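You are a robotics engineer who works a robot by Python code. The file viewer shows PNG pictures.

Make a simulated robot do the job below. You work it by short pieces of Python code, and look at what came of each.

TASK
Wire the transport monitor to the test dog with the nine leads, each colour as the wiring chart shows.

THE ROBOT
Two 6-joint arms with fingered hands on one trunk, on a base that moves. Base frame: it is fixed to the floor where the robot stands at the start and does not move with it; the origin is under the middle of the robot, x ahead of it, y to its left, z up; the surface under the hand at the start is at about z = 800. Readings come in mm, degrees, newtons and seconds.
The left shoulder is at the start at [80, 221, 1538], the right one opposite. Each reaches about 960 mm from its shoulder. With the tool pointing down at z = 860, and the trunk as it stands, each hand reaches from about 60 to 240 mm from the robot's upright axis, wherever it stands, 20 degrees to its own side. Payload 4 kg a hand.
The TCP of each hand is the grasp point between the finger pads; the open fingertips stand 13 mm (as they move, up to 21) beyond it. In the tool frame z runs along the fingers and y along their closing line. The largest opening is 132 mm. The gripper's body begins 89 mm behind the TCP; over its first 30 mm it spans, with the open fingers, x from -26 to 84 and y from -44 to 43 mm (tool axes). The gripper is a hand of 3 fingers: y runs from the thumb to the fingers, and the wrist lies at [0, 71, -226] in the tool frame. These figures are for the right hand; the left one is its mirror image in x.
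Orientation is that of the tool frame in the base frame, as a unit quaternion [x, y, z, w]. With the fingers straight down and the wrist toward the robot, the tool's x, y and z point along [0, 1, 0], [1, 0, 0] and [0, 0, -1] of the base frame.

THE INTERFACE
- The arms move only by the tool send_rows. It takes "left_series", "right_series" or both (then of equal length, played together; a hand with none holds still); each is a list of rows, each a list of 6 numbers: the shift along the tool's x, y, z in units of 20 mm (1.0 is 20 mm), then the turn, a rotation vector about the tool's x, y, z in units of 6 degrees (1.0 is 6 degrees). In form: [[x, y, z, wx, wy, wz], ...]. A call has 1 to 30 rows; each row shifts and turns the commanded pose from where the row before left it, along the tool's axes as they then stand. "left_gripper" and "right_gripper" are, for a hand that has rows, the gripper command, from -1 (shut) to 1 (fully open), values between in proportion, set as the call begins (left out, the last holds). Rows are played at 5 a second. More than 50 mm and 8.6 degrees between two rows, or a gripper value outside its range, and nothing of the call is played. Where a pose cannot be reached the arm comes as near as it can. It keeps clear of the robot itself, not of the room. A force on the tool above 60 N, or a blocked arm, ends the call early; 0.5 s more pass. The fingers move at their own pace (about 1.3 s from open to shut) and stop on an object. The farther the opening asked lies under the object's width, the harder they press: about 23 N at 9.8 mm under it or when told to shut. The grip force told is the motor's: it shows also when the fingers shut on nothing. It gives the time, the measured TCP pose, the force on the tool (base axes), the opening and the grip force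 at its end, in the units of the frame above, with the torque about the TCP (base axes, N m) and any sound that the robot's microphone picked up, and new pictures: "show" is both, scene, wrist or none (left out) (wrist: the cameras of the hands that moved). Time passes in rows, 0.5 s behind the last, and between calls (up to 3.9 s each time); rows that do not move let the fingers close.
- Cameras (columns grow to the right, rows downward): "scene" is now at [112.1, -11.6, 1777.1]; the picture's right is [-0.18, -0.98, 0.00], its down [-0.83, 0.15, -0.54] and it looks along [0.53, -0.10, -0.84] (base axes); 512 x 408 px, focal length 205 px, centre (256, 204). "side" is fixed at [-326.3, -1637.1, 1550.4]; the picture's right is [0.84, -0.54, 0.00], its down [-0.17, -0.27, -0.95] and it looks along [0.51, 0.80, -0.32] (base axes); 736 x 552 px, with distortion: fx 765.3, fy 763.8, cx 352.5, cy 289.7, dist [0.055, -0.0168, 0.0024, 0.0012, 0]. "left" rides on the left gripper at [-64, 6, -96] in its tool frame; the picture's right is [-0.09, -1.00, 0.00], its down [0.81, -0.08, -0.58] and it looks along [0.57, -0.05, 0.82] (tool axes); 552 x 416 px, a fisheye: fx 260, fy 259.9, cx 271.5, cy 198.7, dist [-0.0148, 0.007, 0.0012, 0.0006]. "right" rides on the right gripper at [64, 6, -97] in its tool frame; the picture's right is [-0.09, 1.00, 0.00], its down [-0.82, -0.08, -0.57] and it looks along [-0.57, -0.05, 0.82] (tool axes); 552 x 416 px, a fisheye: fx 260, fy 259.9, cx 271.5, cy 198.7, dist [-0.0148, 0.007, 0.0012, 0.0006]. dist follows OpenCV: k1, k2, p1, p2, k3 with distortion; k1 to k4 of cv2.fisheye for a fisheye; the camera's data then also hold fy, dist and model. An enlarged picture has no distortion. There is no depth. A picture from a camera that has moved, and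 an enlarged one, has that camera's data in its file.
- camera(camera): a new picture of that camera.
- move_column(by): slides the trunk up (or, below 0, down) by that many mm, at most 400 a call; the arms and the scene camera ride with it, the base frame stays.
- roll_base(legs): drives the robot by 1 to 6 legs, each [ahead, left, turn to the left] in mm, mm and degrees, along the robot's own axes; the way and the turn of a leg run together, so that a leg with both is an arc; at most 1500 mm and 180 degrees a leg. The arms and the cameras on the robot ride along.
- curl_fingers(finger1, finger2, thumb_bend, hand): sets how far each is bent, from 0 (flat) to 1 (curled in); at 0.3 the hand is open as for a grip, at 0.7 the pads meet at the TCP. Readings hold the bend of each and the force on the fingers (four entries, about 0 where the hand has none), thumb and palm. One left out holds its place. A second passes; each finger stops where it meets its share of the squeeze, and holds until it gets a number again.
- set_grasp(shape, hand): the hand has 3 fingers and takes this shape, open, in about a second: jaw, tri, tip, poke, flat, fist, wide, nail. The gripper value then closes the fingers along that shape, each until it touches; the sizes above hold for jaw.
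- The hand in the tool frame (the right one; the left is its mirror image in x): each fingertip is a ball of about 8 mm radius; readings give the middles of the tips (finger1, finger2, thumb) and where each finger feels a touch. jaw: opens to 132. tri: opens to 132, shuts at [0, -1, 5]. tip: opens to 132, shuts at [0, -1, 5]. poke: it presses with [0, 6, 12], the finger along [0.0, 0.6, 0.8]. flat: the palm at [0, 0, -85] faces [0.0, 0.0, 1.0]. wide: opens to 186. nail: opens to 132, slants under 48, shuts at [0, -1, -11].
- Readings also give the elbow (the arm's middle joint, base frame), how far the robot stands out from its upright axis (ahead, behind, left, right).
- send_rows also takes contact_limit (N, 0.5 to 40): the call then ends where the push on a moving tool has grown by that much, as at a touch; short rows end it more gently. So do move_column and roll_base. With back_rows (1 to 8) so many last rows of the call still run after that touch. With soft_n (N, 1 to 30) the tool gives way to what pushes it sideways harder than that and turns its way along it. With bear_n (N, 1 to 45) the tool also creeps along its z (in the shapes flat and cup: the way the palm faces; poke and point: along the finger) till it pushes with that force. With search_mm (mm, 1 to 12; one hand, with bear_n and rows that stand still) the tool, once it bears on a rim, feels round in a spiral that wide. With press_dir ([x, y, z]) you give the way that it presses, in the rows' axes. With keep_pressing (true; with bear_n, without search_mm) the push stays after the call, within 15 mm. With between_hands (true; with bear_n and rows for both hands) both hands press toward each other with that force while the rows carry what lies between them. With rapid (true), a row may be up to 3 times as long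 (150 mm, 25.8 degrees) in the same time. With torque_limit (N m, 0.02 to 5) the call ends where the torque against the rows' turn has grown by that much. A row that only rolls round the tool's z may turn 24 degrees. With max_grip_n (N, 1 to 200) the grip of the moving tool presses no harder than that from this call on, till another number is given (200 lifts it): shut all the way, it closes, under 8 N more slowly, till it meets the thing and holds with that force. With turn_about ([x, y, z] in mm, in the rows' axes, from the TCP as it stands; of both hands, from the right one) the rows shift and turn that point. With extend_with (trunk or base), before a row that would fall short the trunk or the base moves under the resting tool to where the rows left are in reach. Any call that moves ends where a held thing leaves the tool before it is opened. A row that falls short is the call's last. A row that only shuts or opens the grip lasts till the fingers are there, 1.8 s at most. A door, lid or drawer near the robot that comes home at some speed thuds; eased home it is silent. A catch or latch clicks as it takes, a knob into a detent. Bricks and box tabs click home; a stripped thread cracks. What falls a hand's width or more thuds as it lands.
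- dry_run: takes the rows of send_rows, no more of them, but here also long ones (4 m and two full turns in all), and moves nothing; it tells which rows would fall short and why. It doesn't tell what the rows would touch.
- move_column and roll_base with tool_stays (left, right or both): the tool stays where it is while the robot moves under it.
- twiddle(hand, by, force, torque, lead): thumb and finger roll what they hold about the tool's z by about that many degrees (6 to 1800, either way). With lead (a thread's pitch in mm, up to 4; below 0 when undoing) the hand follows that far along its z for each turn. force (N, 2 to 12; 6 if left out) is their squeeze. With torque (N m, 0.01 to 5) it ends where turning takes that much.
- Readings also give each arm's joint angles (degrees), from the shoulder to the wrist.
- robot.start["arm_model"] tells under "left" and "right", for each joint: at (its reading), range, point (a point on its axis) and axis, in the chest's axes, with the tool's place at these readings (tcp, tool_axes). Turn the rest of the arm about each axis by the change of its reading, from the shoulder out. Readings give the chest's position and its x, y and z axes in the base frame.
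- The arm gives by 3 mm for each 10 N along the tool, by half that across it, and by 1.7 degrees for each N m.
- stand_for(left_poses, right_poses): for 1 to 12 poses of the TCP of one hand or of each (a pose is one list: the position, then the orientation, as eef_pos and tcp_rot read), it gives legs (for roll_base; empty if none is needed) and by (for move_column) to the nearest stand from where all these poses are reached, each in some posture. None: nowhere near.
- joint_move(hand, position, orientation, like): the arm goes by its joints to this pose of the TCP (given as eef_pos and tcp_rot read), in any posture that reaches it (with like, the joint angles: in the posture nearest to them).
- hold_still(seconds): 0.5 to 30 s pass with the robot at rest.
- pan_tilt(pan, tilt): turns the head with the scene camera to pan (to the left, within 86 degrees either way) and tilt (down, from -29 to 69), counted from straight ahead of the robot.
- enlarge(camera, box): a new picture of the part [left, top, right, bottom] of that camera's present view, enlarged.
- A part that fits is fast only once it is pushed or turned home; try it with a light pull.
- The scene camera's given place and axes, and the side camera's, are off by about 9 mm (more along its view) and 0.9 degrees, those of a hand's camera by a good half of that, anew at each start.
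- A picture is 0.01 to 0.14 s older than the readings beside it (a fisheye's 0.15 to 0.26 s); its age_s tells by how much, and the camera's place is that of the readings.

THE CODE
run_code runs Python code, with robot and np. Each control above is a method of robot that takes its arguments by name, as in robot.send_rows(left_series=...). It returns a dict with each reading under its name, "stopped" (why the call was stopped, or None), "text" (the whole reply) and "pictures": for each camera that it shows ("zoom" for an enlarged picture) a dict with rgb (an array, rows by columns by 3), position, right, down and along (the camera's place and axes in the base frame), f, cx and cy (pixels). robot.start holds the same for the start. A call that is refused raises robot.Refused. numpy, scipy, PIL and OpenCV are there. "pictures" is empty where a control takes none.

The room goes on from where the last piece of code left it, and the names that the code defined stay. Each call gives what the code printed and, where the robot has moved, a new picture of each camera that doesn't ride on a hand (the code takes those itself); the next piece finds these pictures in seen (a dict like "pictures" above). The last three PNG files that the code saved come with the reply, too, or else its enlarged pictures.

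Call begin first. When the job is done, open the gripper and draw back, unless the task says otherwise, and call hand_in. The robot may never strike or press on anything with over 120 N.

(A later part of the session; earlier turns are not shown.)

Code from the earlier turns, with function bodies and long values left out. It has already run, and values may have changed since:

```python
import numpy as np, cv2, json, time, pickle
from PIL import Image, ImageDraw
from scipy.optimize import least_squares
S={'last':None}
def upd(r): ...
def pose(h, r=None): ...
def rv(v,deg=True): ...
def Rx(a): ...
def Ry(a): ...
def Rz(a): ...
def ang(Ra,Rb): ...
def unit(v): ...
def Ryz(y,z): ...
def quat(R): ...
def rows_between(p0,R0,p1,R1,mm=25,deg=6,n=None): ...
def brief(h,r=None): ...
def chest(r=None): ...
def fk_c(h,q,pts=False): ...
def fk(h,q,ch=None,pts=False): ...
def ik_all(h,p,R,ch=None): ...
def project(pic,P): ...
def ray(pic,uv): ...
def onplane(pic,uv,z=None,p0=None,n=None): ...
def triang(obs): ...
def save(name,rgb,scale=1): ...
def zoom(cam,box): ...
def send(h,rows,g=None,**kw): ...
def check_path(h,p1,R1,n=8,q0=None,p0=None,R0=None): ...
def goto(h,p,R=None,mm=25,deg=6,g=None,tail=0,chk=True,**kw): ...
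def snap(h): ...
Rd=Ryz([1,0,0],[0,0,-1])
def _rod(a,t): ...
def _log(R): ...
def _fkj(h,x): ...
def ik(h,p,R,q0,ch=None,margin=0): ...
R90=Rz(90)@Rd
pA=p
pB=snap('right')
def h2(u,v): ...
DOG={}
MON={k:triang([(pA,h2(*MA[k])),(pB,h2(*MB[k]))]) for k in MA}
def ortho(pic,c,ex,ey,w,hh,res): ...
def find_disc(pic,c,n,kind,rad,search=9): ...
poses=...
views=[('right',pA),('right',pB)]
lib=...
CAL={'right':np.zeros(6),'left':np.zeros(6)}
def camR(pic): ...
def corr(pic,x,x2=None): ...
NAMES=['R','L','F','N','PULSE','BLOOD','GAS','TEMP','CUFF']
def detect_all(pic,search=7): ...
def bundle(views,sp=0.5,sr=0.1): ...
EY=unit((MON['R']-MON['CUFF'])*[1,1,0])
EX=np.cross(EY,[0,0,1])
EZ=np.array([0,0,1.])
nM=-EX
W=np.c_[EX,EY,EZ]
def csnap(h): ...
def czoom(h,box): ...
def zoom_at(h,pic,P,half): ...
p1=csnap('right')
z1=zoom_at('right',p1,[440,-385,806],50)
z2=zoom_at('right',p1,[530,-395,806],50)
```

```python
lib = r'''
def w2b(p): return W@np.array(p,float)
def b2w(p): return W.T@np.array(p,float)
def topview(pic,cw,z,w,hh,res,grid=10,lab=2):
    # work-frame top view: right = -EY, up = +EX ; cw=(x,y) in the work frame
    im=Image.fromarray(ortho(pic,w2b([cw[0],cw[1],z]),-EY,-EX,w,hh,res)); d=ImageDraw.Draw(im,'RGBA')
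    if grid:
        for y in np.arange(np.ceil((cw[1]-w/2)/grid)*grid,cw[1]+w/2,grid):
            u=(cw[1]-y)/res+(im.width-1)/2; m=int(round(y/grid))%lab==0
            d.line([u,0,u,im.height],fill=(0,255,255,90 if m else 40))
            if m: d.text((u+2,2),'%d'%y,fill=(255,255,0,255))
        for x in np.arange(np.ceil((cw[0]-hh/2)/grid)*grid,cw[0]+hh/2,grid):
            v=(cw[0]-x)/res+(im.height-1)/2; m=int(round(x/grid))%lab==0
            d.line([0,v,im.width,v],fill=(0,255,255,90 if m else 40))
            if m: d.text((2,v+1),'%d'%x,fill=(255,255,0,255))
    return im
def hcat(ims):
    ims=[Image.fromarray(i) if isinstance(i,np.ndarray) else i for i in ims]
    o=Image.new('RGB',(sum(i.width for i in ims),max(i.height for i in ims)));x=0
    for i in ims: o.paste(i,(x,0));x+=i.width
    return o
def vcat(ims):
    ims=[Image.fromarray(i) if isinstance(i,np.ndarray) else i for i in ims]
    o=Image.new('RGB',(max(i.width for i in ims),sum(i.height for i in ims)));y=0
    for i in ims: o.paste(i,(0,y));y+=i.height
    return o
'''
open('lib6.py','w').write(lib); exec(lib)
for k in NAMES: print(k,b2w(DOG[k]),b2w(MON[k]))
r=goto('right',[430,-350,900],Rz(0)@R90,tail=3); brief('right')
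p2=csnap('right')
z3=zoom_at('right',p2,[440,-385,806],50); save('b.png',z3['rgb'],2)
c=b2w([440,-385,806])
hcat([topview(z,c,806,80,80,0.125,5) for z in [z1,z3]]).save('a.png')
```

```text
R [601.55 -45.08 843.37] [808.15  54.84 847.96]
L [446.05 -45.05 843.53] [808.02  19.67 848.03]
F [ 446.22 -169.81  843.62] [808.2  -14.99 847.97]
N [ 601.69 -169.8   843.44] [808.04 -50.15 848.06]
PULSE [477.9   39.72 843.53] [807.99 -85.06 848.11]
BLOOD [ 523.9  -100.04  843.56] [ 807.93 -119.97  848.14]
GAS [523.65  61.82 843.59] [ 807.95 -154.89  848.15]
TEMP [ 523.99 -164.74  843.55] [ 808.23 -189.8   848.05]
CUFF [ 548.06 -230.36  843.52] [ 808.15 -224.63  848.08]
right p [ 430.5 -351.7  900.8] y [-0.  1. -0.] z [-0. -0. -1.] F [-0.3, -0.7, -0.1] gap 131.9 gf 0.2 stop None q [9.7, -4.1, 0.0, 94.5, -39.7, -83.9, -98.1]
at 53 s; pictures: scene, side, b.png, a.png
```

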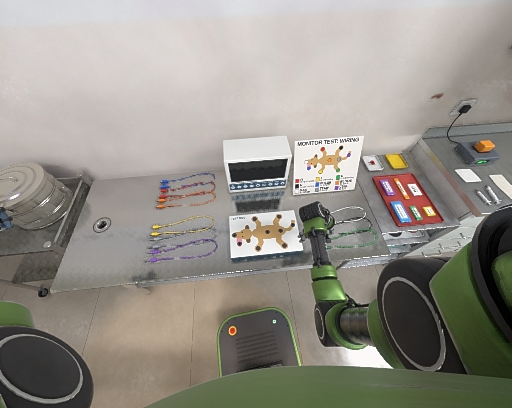

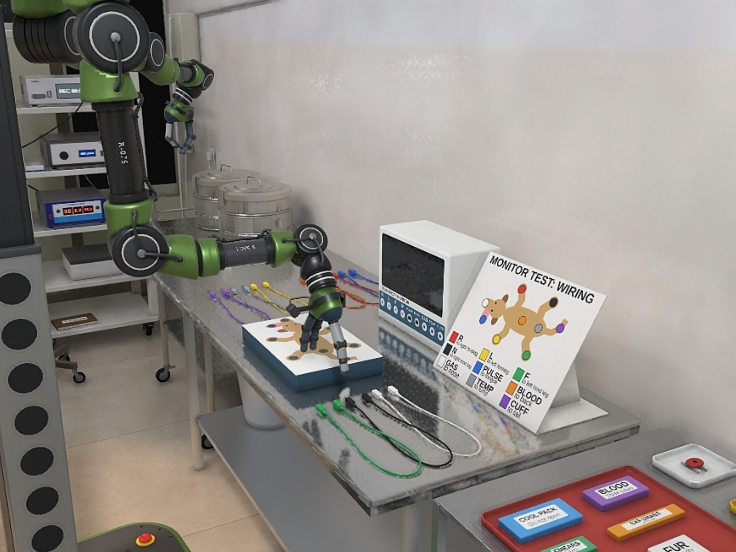

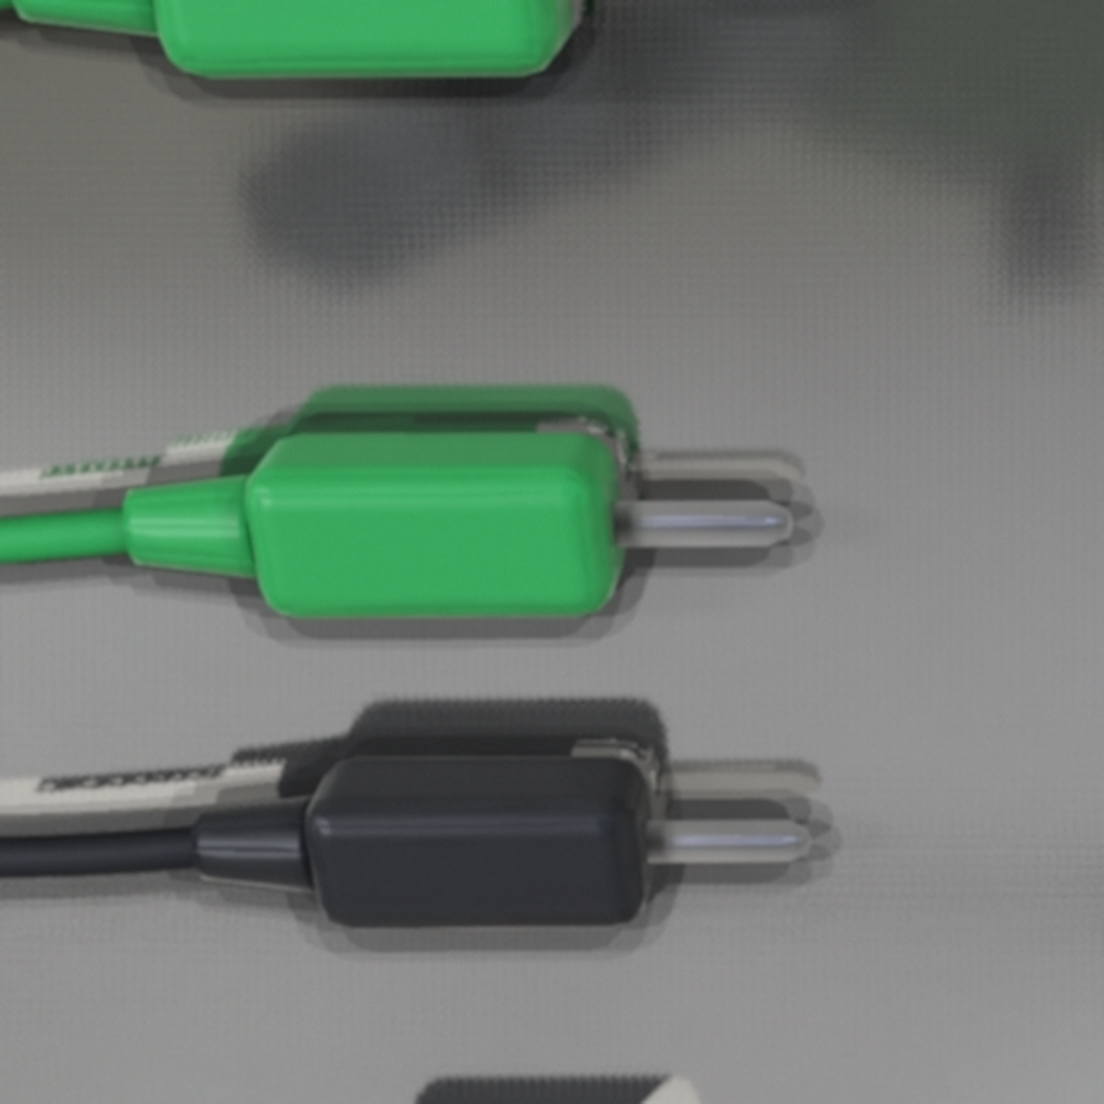

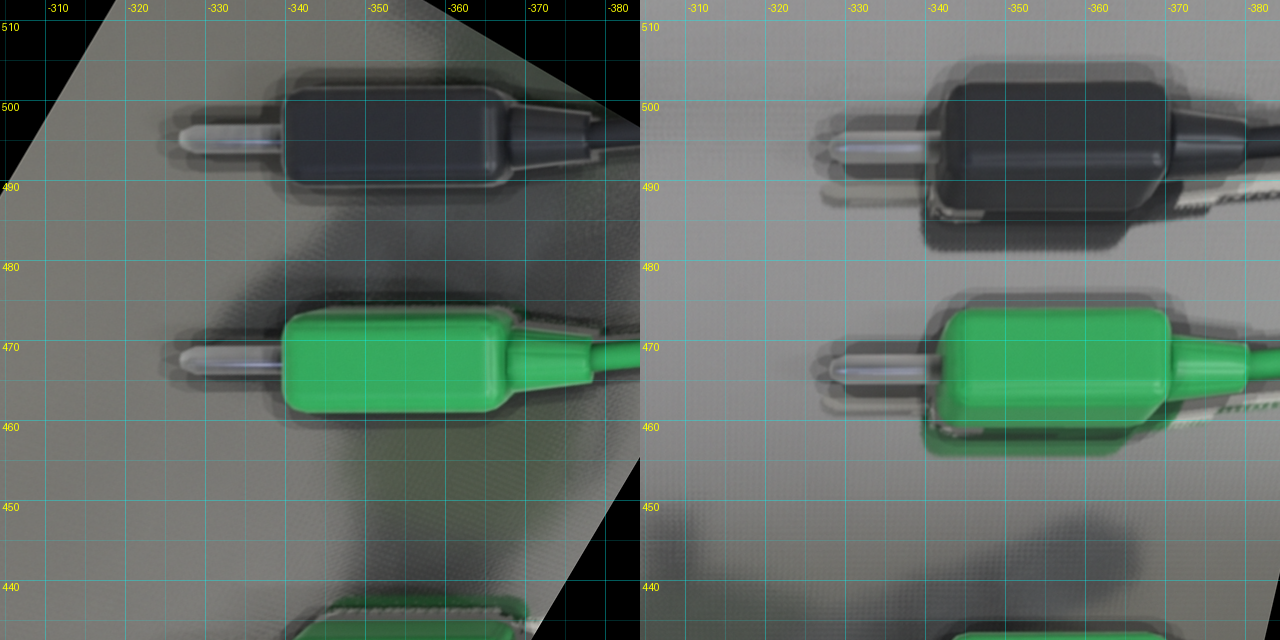

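```python
r=goto('right',[450,-480,1030],Rz(30)@R90); brief('right')
L90=Rz(-90)@Rd
Mir=np.diag([1,-1,1.]); 
def mirR(R): return Mir@R@np.diag([-1,1,1.])
print(mirR(R90),L90)
print(check_path('left',np.array([560,560,1080.]),Rz(-70)@Rd))
r=goto('left',[560,560,1080],Rz(-70)@Rd,g=1); brief('left')
r=goto('left',[560,330,980],Rz(-110)@Rd,g=1,tail=3); brief('left')
pl=csnap('left'); save('a.png',pl['rgb'],2)
```

```text
right p [ 450.4 -478.4 1027.4] y [-0.5   0.87  0.  ] z [ 0.  0. -1.] F [0.0, 0.8, 0.0] gap 131.9 gf 0.0 stop None q [30.7, 2.7, 0.0, 108.8, -18.8, -75.9, -152.0]
[[ 1.  0.  0.]
 [ 0. -1.  0.]
 [ 0.  0. -1.]] [[ 1.  0.  0.]
 [ 0. -1.  0.]
 [ 0.  0. -1.]]
(array([ 27.99,  68.26,   0.  ,   2.  , -41.37, -82.95, -88.65]), np.float64(64.74324605953976), np.float64(5.835842335168216))
Traceback (most recent call last):
  File "code16", line 8, in <module>
    r=goto('left',[560,560,1080],Rz(-70)@Rd,g=1); brief('left')
Exception: path check: err 64.7 jump 5.8 q [ 27.99  68.26   0.     2.   -41.37 -82.95 -88.65]
at 55 s; pictures: scene, side
```

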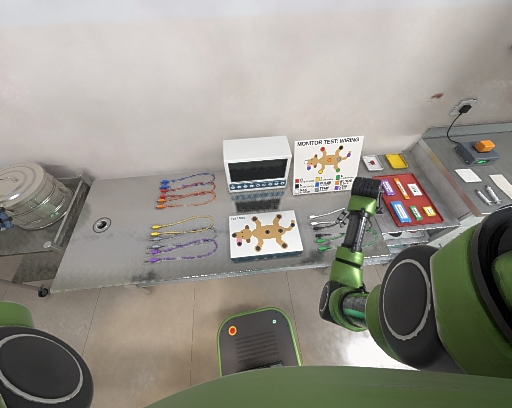

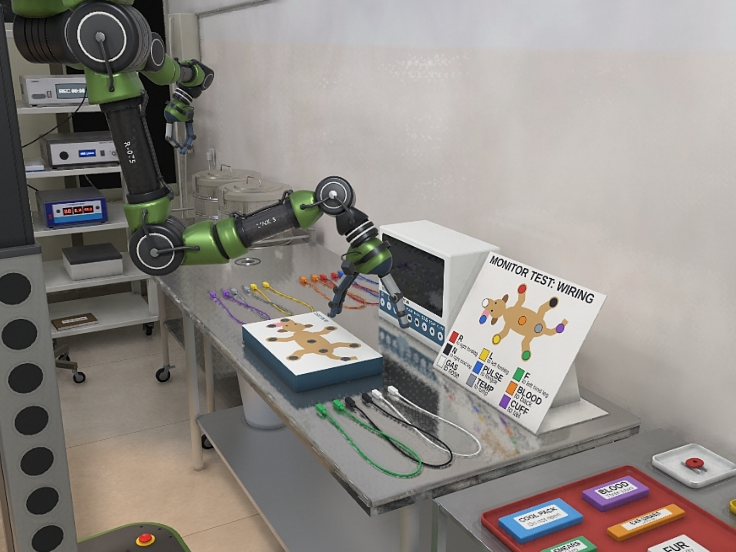

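```python
Rt=Rz(-70)@Rd; P=np.array([560,560,1100.])
sols=ik_all('left',P,Rt); print(sols)
q,e=ik('left',P,Rt,[30,30,0,70,-40,-100,-90]); print(q,e)
r=upd(robot.joint_move(hand='left',position=P.tolist(),orientation=quat(Rt),like=q.tolist())); brief('left')
r=goto('left',[560,330,980],Rz(-110)@Rd,g=1,tail=3); brief('left')
pl=csnap('left'); save('a.png',pl['rgb'],2)
```

```text
[array([  28.47,   33.67,    0.  ,   75.69,  -40.14,  -99.52, -108.95]), array([ 28.46,  33.68,   0.  ,  75.68, 139.86,  99.53,  71.06])]
[  28.47   33.67    0.     75.72  -40.14  -99.55 -108.95] 0.11735236623513506
left p [ 562.   560.1 1099.4] y [ 0.34 -0.94  0.  ] z [ 0. -0. -1.] F [0.0, 0.1, 0.5] gap 0.0 gf 23.3 stop None q [28.6, 32.9, 0.0, 77.1, -40.0, -99.7, -109.3]
left p [557.7 331.1 978.6] y [-0.34 -0.94 -0.  ] z [-0.01  0.   -1.  ] F [0.4, -0.4, 0.3] gap 131.5 gf 0.0 stop None q [5.4, 11.4, 0.0, 89.2, -36.0, -82.7, -116.4]
at 61 s; pictures: scene, side, a.png
```

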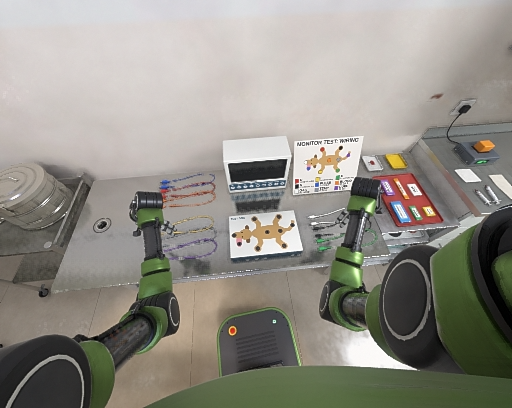

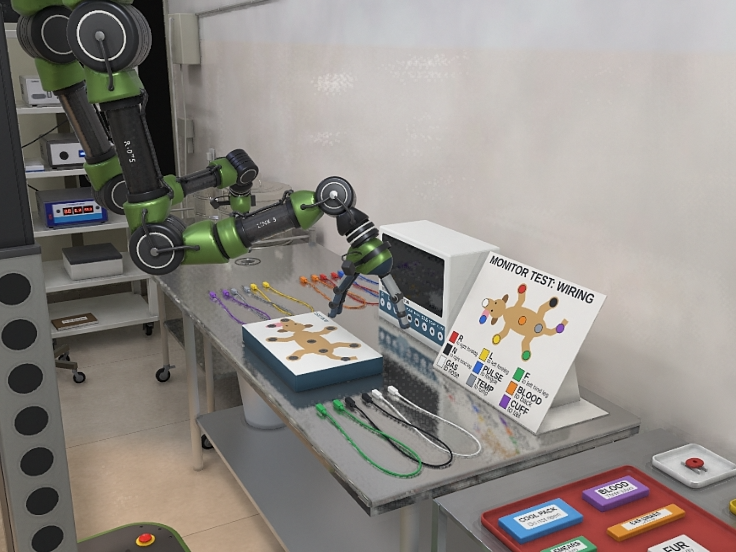

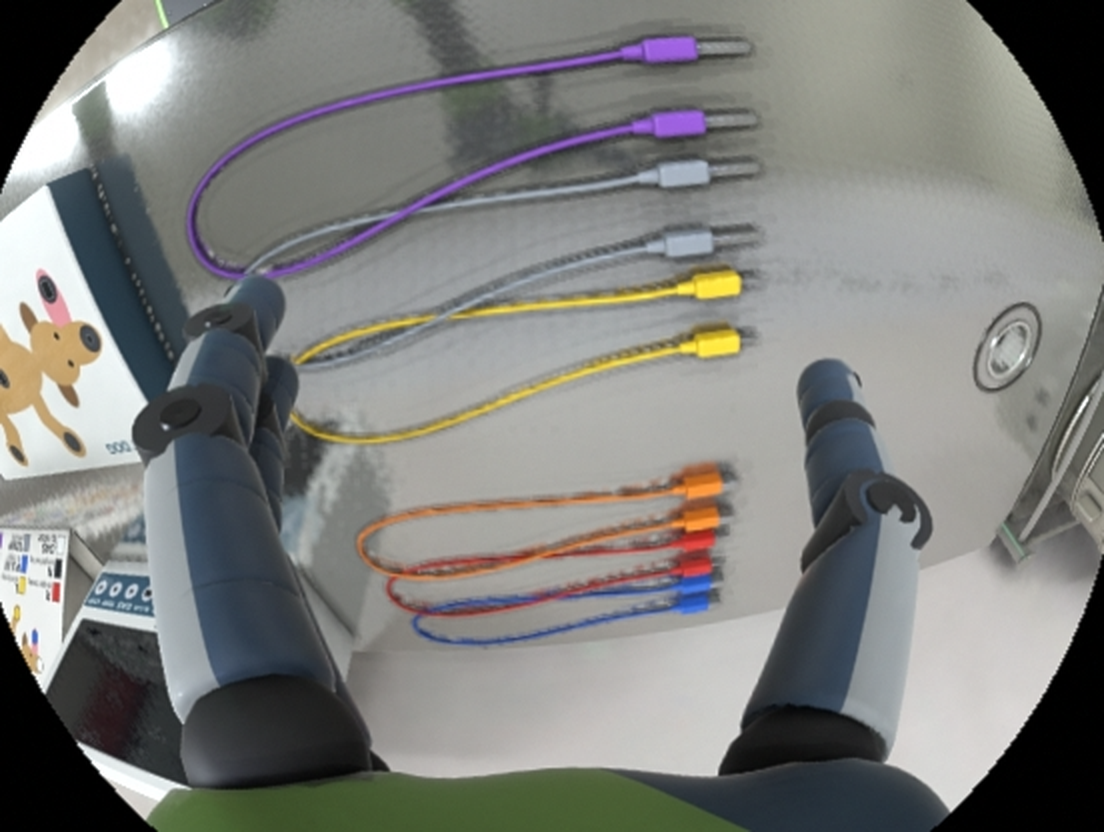

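```python
pl_raw=snap('left')
lposes=[([520,60,960],Rz(-30)@L90),([520,-40,930],Rz(-45)@Ry(-20)@L90),([620,-20,930],Rz(-15)@Ry(-40)@L90),([640,-60,920],Rz(-40)@Ry(-40)@L90),([580,-100,930],Rz(-65)@Ry(-15)@L90),([470,-80,930],Rz(-60)@L90),([450,-20,940],Rz(-30)@Rx(-15)@Ry(10)@L90),([560,20,930],Rz(0)@Ry(-25)@Rx(-15)@L90)]
q=S['last']['left_joint angles']
for P,R in lposes:
    q,e=ik('left',np.array(P,float),R,q); print(P,q,round(e,1))
for P,R in lposes:
    r=goto('left',P,R,tail=3); 
    views.append(('left',snap('left')))
bundle(views); bundle(views)
```

```text
[520, 60, 960] [-28.51  12.36   0.    84.63 -40.01 -94.44 -95.66] 0.0
[520, -40, 930] [-37.12   6.29   0.    85.2  -39.38 -70.83 -84.12] 0.0
[620, -20, 930] [-35.22  15.1    0.    67.   -54.54 -71.45 -41.17] 0.1
[640, -60, 920] [-30.71  16.01   0.    63.96 -49.26 -46.94 -60.04] 0.0
[580, -100, 930] [ -35.7    20.61    0.     66.66  -32.78  -58.55 -103.59] 0.0
[470, -80, 930] [ -45.42   13.85    0.     77.66  -38.81  -81.87 -102.23] 0.0
[450, -20, 940] [ -33.86   15.56    0.     78.14  -25.1  -102.68  -94.54] 0.0
[560, 20, 930] [-28.75   8.29   0.    83.04 -33.83 -83.51 -54.06] 0.1
n obs [15, 16, 16, 11, 9, 13, 13, 14, 16, 10, 9, 6, 2, 7, 9, 11, 6, 11] rms 0.5673457962829488
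cal [ 2.64  0.6  -5.29  0.15  0.01  0.22 -2.68  0.07 -1.92 -0.05  0.15  0.41] sd [0.49 0.5  0.53 0.08 0.07 0.08 0.56 0.52 0.55 0.08 0.07 0.08]
[[-0.99  0.91 -0.04 -0.06  0.01 -0.01]
 [-1.23 -1.16  1.06 -0.07  0.1   0.04]
 [-1.53  0.74 -0.32  0.08 -0.04 -0.  ]
 [ 0.27 -0.4   0.4  -0.02 -0.15  0.  ]
 [ 0.74  0.93 -0.04  0.06  0.03  0.08]
 [ 0.61 -0.55 -0.    0.06 -0.05 -0.02]
 [ 0.28  0.86 -0.13 -0.03 -0.08  0.11]
 [ 0.58  0.37 -1.08  0.02  0.09 -0.13]
 [-0.13 -0.6  -0.11  0.01  0.03  0.03]
 [-0.31  0.23  0.39  0.    0.06 -0.03]
 [-0.62 -0.18  0.48  0.02  0.06 -0.04]
 [-1.5  -0.02 -0.34 -0.07 -0.1   0.02]
 [-1.2   0.06 -0.43 -0.02  0.11 -0.03]
 [ 0.67 -0.78 -1.    0.02  0.05 -0.05]
 [ 1.08 -0.63 -0.03 -0.03 -0.02 -0.03]
 [ 0.53  0.11  1.15 -0.03 -0.12  0.03]
 [ 0.53  0.3  -0.    0.01 -0.04  0.01]
 [ 0.57 -0.16  0.17 -0.01  0.07  0.03]]
R [594.61 -96.6  843.19] [810.07 -14.59 847.89]
L [439.18 -83.08 843.36] [806.95 -49.74 847.91]
F [ 428.41 -207.73  843.41] [803.92 -84.51 847.91]
N [ 583.83 -221.27  843.16] [ 800.72 -119.65  847.95]
PULSE [478.4   -1.1  843.34] [ 797.67 -154.56  847.94]
BLOOD [ 512.16 -144.77  843.28] [ 794.59 -189.46  847.93]
GAS [526.    16.94 843.5 ] [ 791.57 -224.39  847.93]
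TEMP [ 506.6  -209.45  843.25] [ 788.63 -259.3   847.91]
CUFF [ 524.98 -277.13  843.17] [ 785.59 -294.14  847.86]
n obs [15, 16, 16, 11, 9, 13, 13, 14, 16, 10, 13, 11, 5, 11, 10, 12, 8, 11] rms 0.5608672653980389
cal [ 2.65  0.64 -5.28  0.15  0.01  0.22 -2.65  0.15 -1.95 -0.05  0.16  0.42] sd [0.49 0.49 0.53 0.08 0.07 0.08 0.55 0.51 0.55 0.08 0.07 0.08]
[[-0.99  0.9  -0.03 -0.06  0.01 -0.01]
 [-1.23 -1.15  1.07 -0.06  0.1   0.04]
 [-1.52  0.76 -0.32  0.08 -0.03 -0.  ]
 [ 0.29 -0.39  0.39 -0.02 -0.15  0.  ]
 [ 0.77  0.93 -0.04  0.05  0.03  0.08]
 [ 0.63 -0.57 -0.    0.06 -0.05 -0.02]
 [ 0.28  0.84 -0.11 -0.03 -0.08  0.11]
 [ 0.57  0.37 -1.06  0.03  0.09 -0.13]
 [-0.14 -0.61 -0.11  0.02  0.03  0.03]
 [-0.3   0.25  0.38 -0.    0.06 -0.03]
 [-0.61 -0.21  0.52  0.03  0.07 -0.04]
 [-1.61 -0.05 -0.39 -0.07 -0.12  0.02]
 [-1.47  0.11 -0.33 -0.01  0.07  0.01]
 [ 0.69 -0.78 -1.12 -0.01  0.05 -0.06]
 [ 1.08 -0.66 -0.05 -0.02 -0.   -0.03]
 [ 0.53  0.11  1.15 -0.03 -0.1   0.03]
 [ 0.54  0.36 -0.03 -0.   -0.03 -0.01]
 [ 0.6  -0.19  0.15 -0.02  0.08  0.02]]
R [594.66 -96.58 843.2 ] [810.16 -14.58 847.89]
L [439.21 -83.05 843.37] [807.12 -49.7  847.87]
F [ 428.44 -207.72  843.39] [803.99 -84.51 847.92]
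N [ 583.87 -221.27  843.17] [ 800.86 -119.64  847.93]
PULSE [478.46  -1.06 843.36] [ 797.74 -154.57  847.95]
BLOOD [ 512.2  -144.75  843.29] [ 794.63 -189.48  847.95]
GAS [526.06  16.97 843.52] [ 791.74 -224.43  847.86]
TEMP [ 506.63 -209.44  843.25] [ 788.64 -259.31  847.93]
CUFF [ 525.01 -277.13  843.17] [ 785.53 -294.14  847.94]
at 78 s; pictures: scene, side
```

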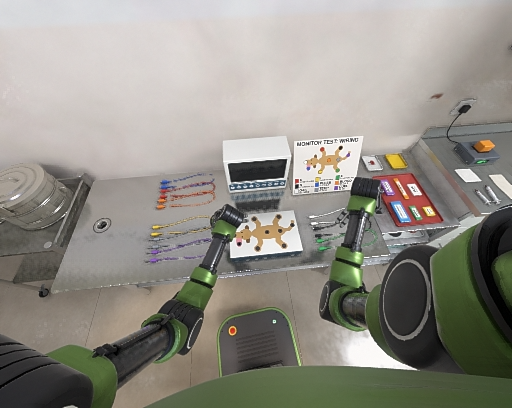

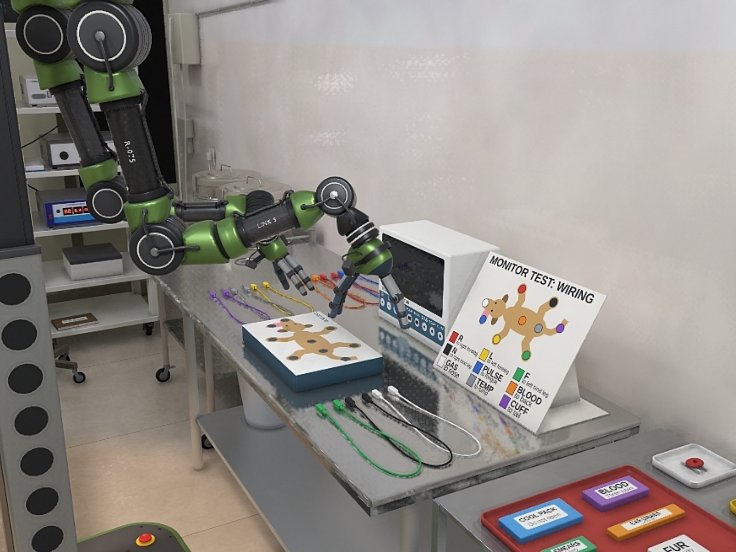

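```python
EY=unit((MON['R']-MON['CUFF'])*[1,1,0]); EX=np.cross(EY,[0,0,1]); nM=-EX; W=np.c_[EX,EY,EZ]
pl=corr(pl_raw,CAL['left'])
vcat([topview(pl,(700,330),804,500,640,0.6,20,5)]).save('a.png')
r=goto('left',[600,350,960],L90)
r=goto('left',[780,380,900],Rz(-10)@L90,tail=3); brief('left')
p3=csnap('left')
save('b.png',p3['rgb'],2)
```

```text
Traceback (most recent call last):
  File "code19", line 6, in <module>
    r=goto('left',[780,380,900],Rz(-10)@L90,tail=3); brief('left')
Exception: path check: err 90.8 jump 25.5 q [  7.64  45.9    0.    27.   -36.43 -62.53 -95.95]
at 82 s; pictures: scene, side, a.png
```

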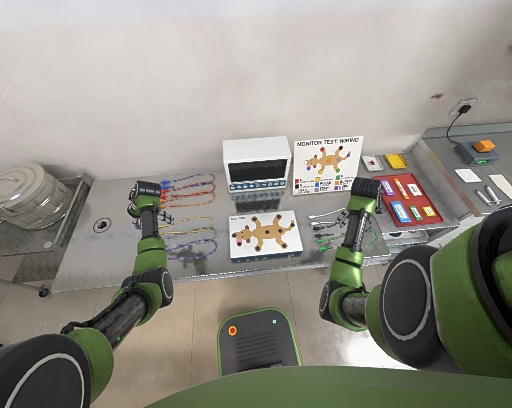

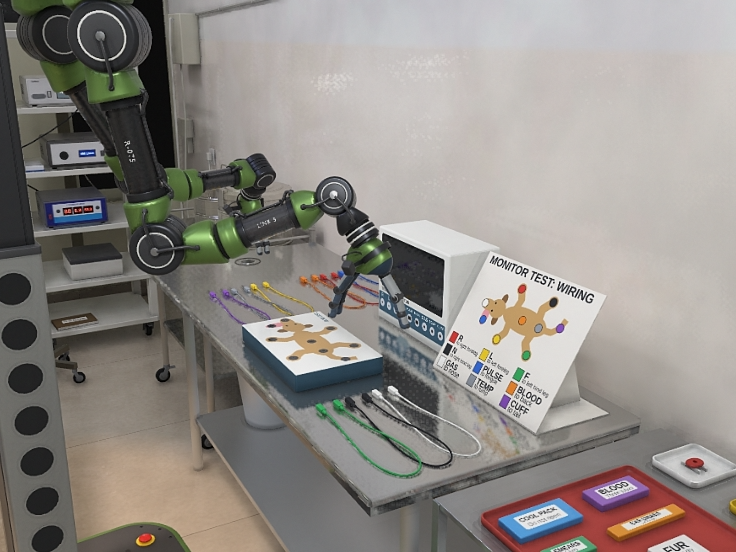

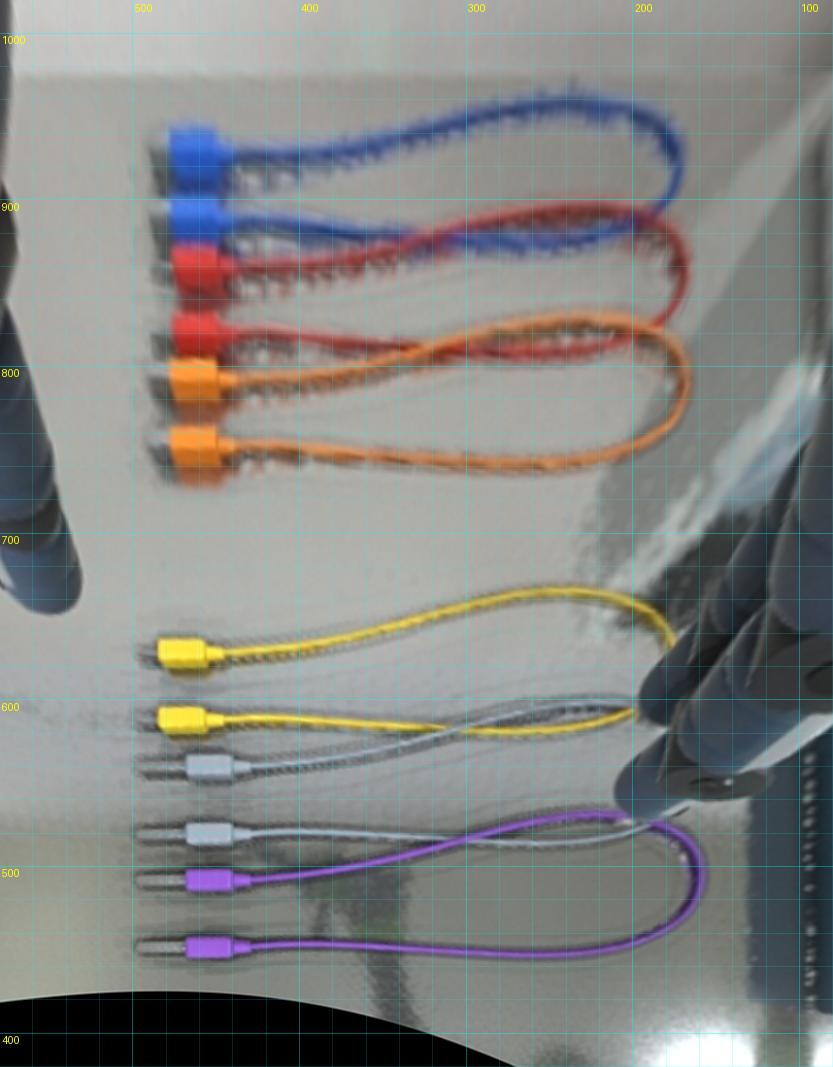

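```python
print(check_path('left',np.array([730,390,900.]),Rz(-10)@Ry(-20)@L90))
r=goto('left',[730,390,900],Rz(-10)@Ry(-20)@L90,tail=3); brief('left')
p3=csnap('left')
z4=zoom_at('left',p3,w2b([785,465,806]),45); save('a.png',z4['rgb'],2)
z5=zoom_at('left',p3,w2b([890,465,806]),35); save('b.png',z5['rgb'],2)
hcat([topview(z4,(785,465),807,80,100,0.125,5),topview(z5,(890,465),807,80,100,0.125,5)]).save('c.png')
```

```text
(array([ 11.56,  41.94,   0.  ,  23.55, -47.56, -42.71, -74.69]), np.float64(0.05144557762437593), np.float64(12.703767157307116))
left p [730.  388.2 903.9] y [-0.17 -0.99 -0.  ] z [ 0.34 -0.06 -0.94] F [-0.2, 0.2, 0.9] gap 131.5 gf 0.1 stop None q [11.2, 37.6, 0.0, 33.4, -44.1, -46.8, -79.6]
at 85 s; pictures: scene, side, a.png, b.png, c.png
```

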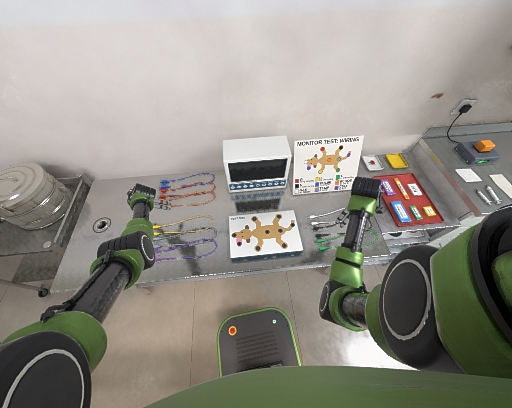

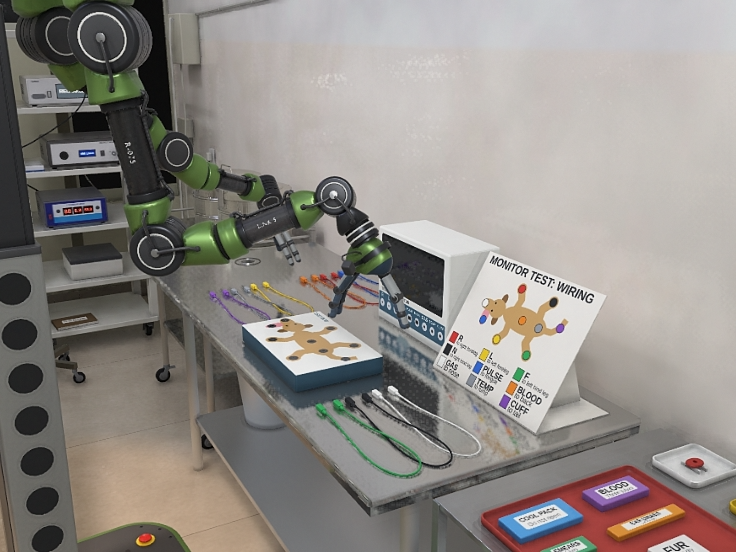

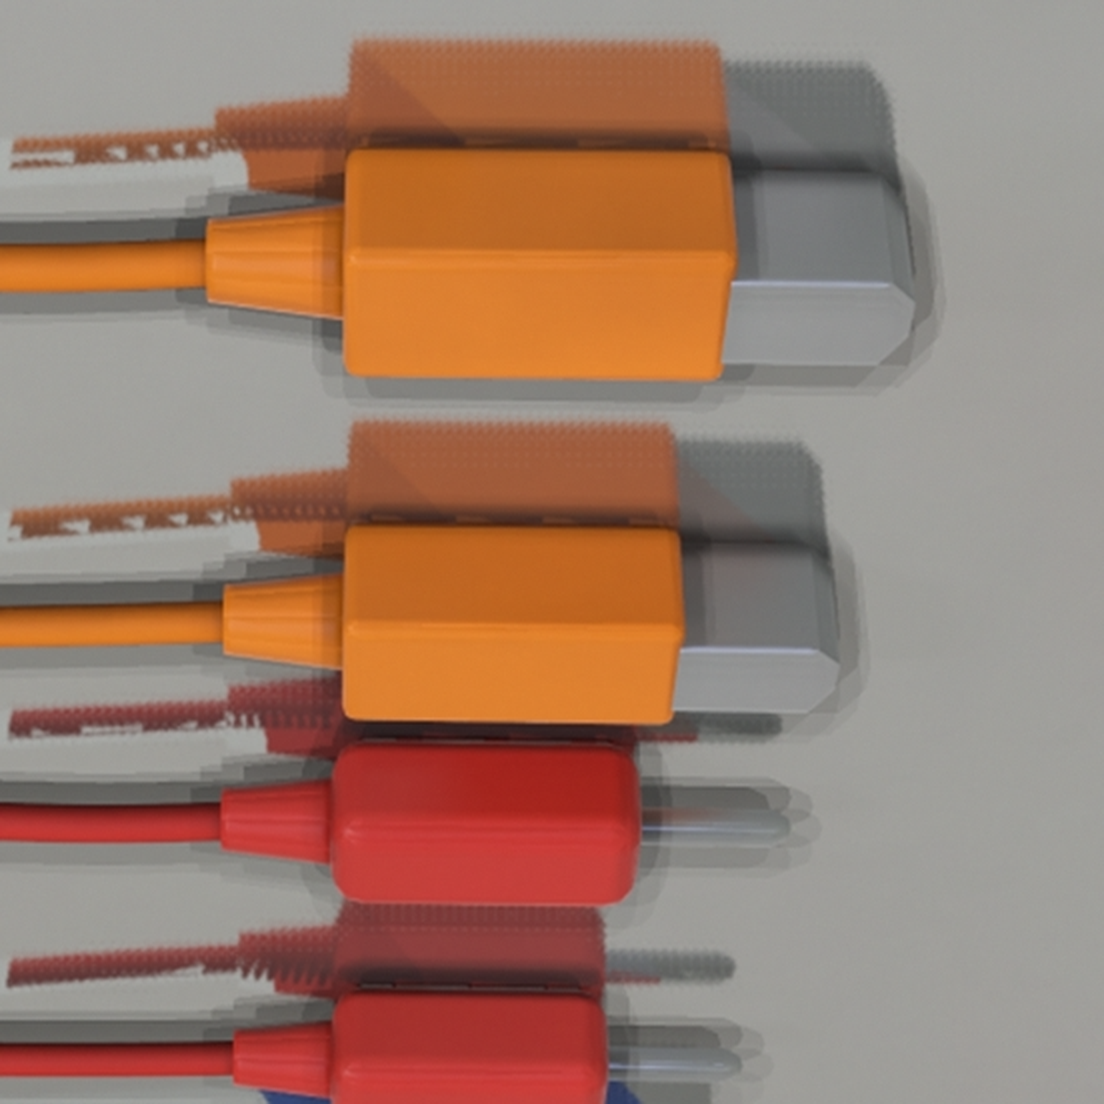

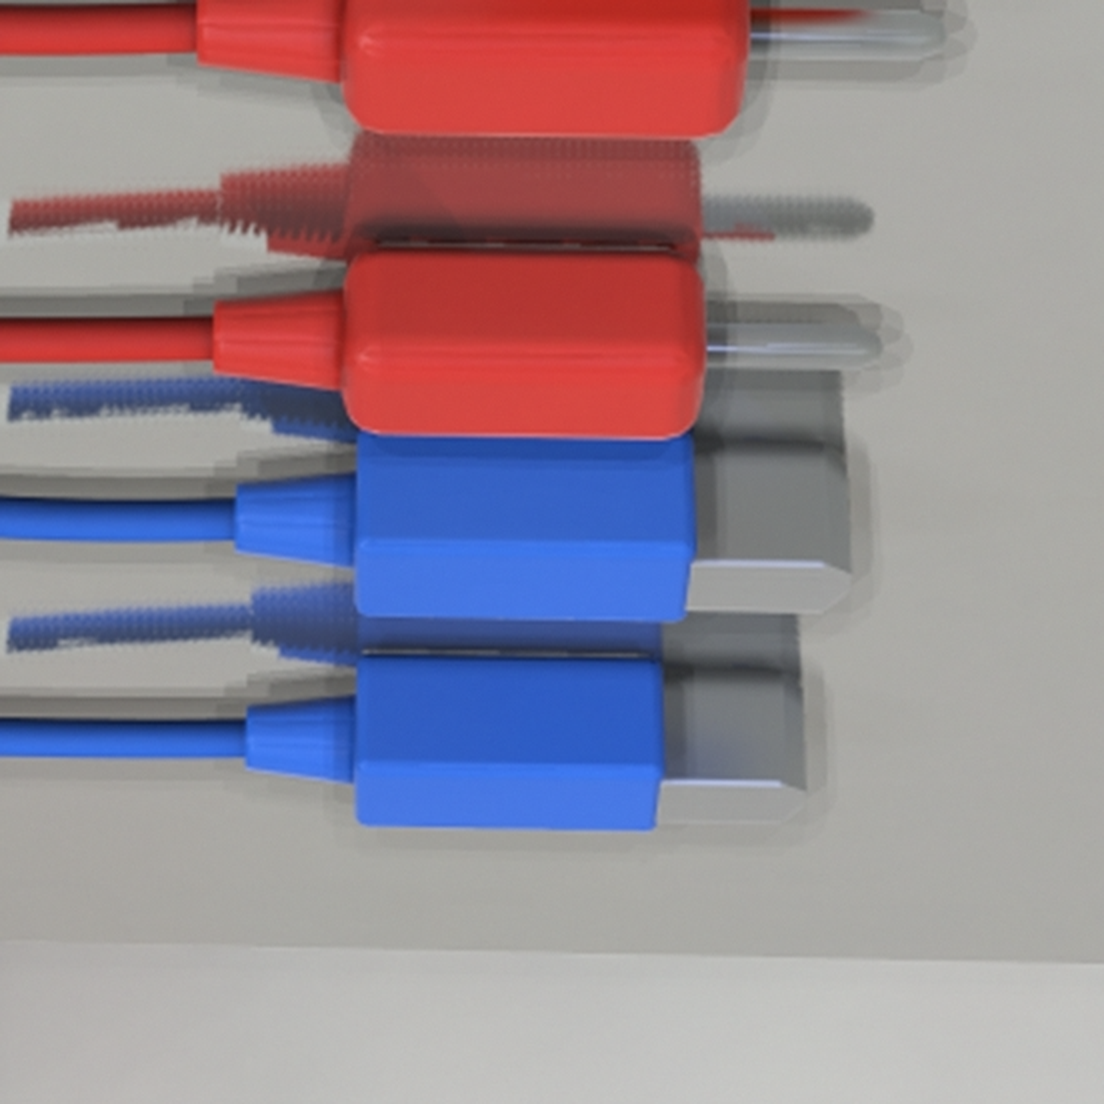

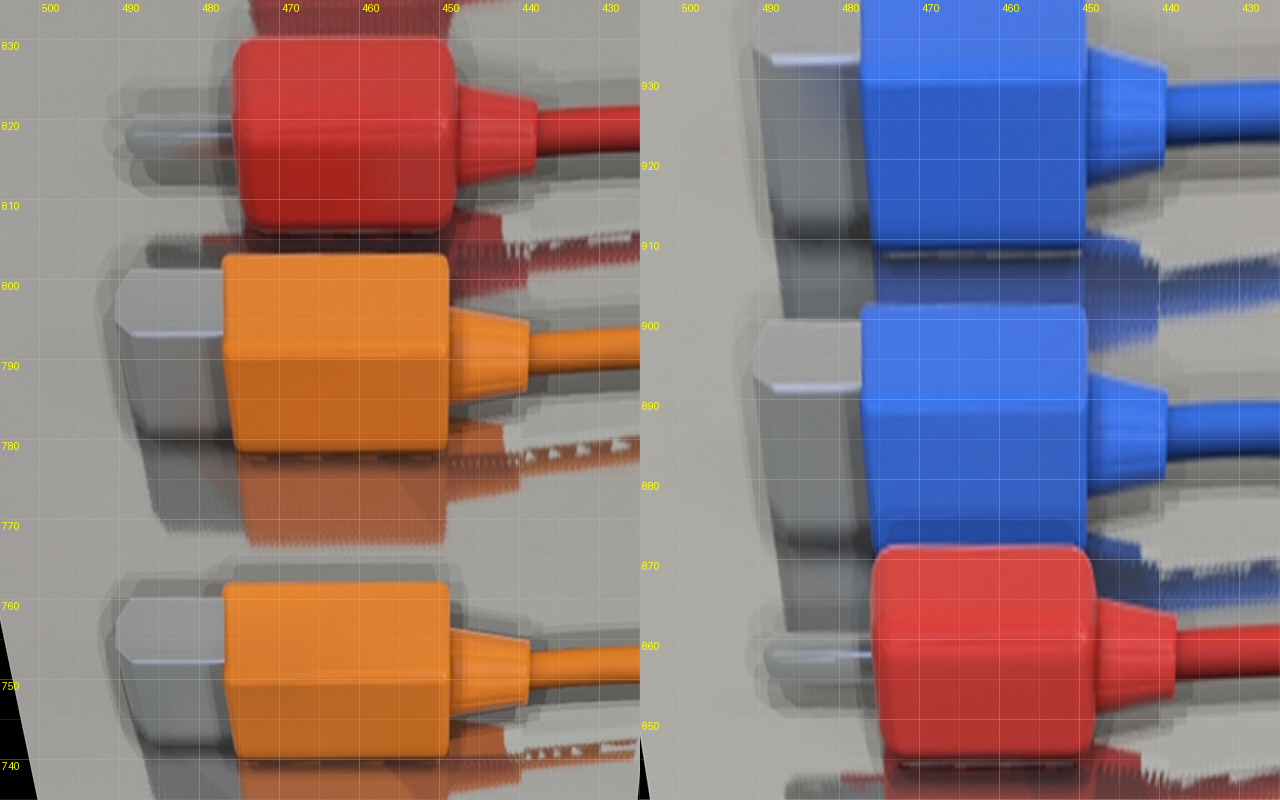

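```python
def gval(gap): return (gap/132*2-1)
r=goto('left',[560,380,1020],Rz(-20)@L90)
Pt=np.array([480,-480,1000.]); sdp=seen['side']
v=unit(Pt+[0,0,80]-sdp['position']); zt=unit(np.array([0,0,-1.])+v*v[2])
Ra=Ryz(v,zt); Rb=Ryz(np.cross(zt,-v),zt)
print(Ra,Rb,check_path('right',Pt,Ra),check_path('right',Pt,Rb))
def toolview(pic,p,R,ax,c,w,hh,res,off=np.zeros(3)):
    ex=R[:,ax]; im=Image.fromarray(ortho(pic,p+off+ex*c[0]+R[:,2]*c[1],ex,R[:,2],w,hh,res)); d=ImageDraw.Draw(im,'RGBA')
    for a in range(-300,301,10):
        u=(a-c[0])/res+(im.width-1)/2; vv=(a-c[1])/res+(im.height-1)/2; m=a%50==0
        d.line([u,0,u,im.height],fill=(0,255,255,110 if m else 35)); d.line([0,vv,im.width,vv],fill=(0,255,255,110 if m else 35))
        if m: d.text((u+2,2),str(a),fill=(255,0,0)); d.text((2,vv+1),str(a),fill=(255,0,0))
    return im
HV=[]
for R in [Ra,Rb]:
    r=goto('right',Pt,R,g=gval(12),tail=6); brief('right'); print(r['right_fingertips'])
    p,Rr=pose('right')
    u,vv=project(sdp,p-Rr[:,2]*130)[0]; zA=zoom('side',[u-120,vv-90,u+120,vv+90])
    u,vv=project(sdp,p-Rr[:,2]*35)[0]; zB=zoom('side',[u-62,vv-46,u+62,vv+46])
    HV.append((p,Rr,zA,zB))
hcat([toolview(HV[0][2],HV[0][0],HV[0][1],0,(0,-130),260,360,0.4),toolview(HV[1][2],HV[1][0],HV[1][1],1,(20,-130),300,360,0.4)]).save('a.png')
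hcat([toolview(HV[0][3],HV[0][0],HV[0][1],0,(0,-35),120,150,0.2),toolview(HV[1][3],HV[1][0],HV[1][1],1,(0,-35),190,150,0.2)]).save('b.png')
```

```text
[[-0.82  0.54 -0.18]
 [ 0.57  0.78 -0.26]
 [-0.   -0.32 -0.95]] [[-0.54 -0.82 -0.18]
 [-0.78  0.57 -0.26]
 [ 0.32 -0.   -0.95]] (array([  16.64,   18.75,    0.  ,   76.98,  -58.73, -108.54,  -85.36]), np.float64(0.03223182088307315), np.float64(10.175379210143944)) (array([  22.26,    5.46,    0.  ,   98.43,  -24.42,  -67.5 , -172.  ]), np.float64(1.0855451331596695), np.float64(2.6406723417334206))
right p [ 478.6 -481.5  999.4] y [ 0.54  0.78 -0.32] z [-0.18 -0.26 -0.95] F [0.3, 0.2, -0.1] gap 12.3 gf 0.1 stop None q [17.1, 18.2, 0.0, 78.1, -58.7, -108.4, -85.7]
[[11.5, 14.1, 4.8], [-11.8, 13.9, 5.0], [0.5, -14.9, 4.3]]
right p [ 481.3 -479.4 1001.2] y [-0.82  0.57  0.01] z [-0.18 -0.25 -0.95] F [0.1, 0.2, 0.1] gap 12.3 gf 0.0 stop None q [22.8, 5.4, 0.0, 99.0, -23.5, -68.0, -172.9]
[[11.5, 14.1, 4.8], [-11.8, 13.9, 5.0], [0.5, -14.9, 4.3]]
at 97 s; pictures: scene, side, a.png, b.png
```

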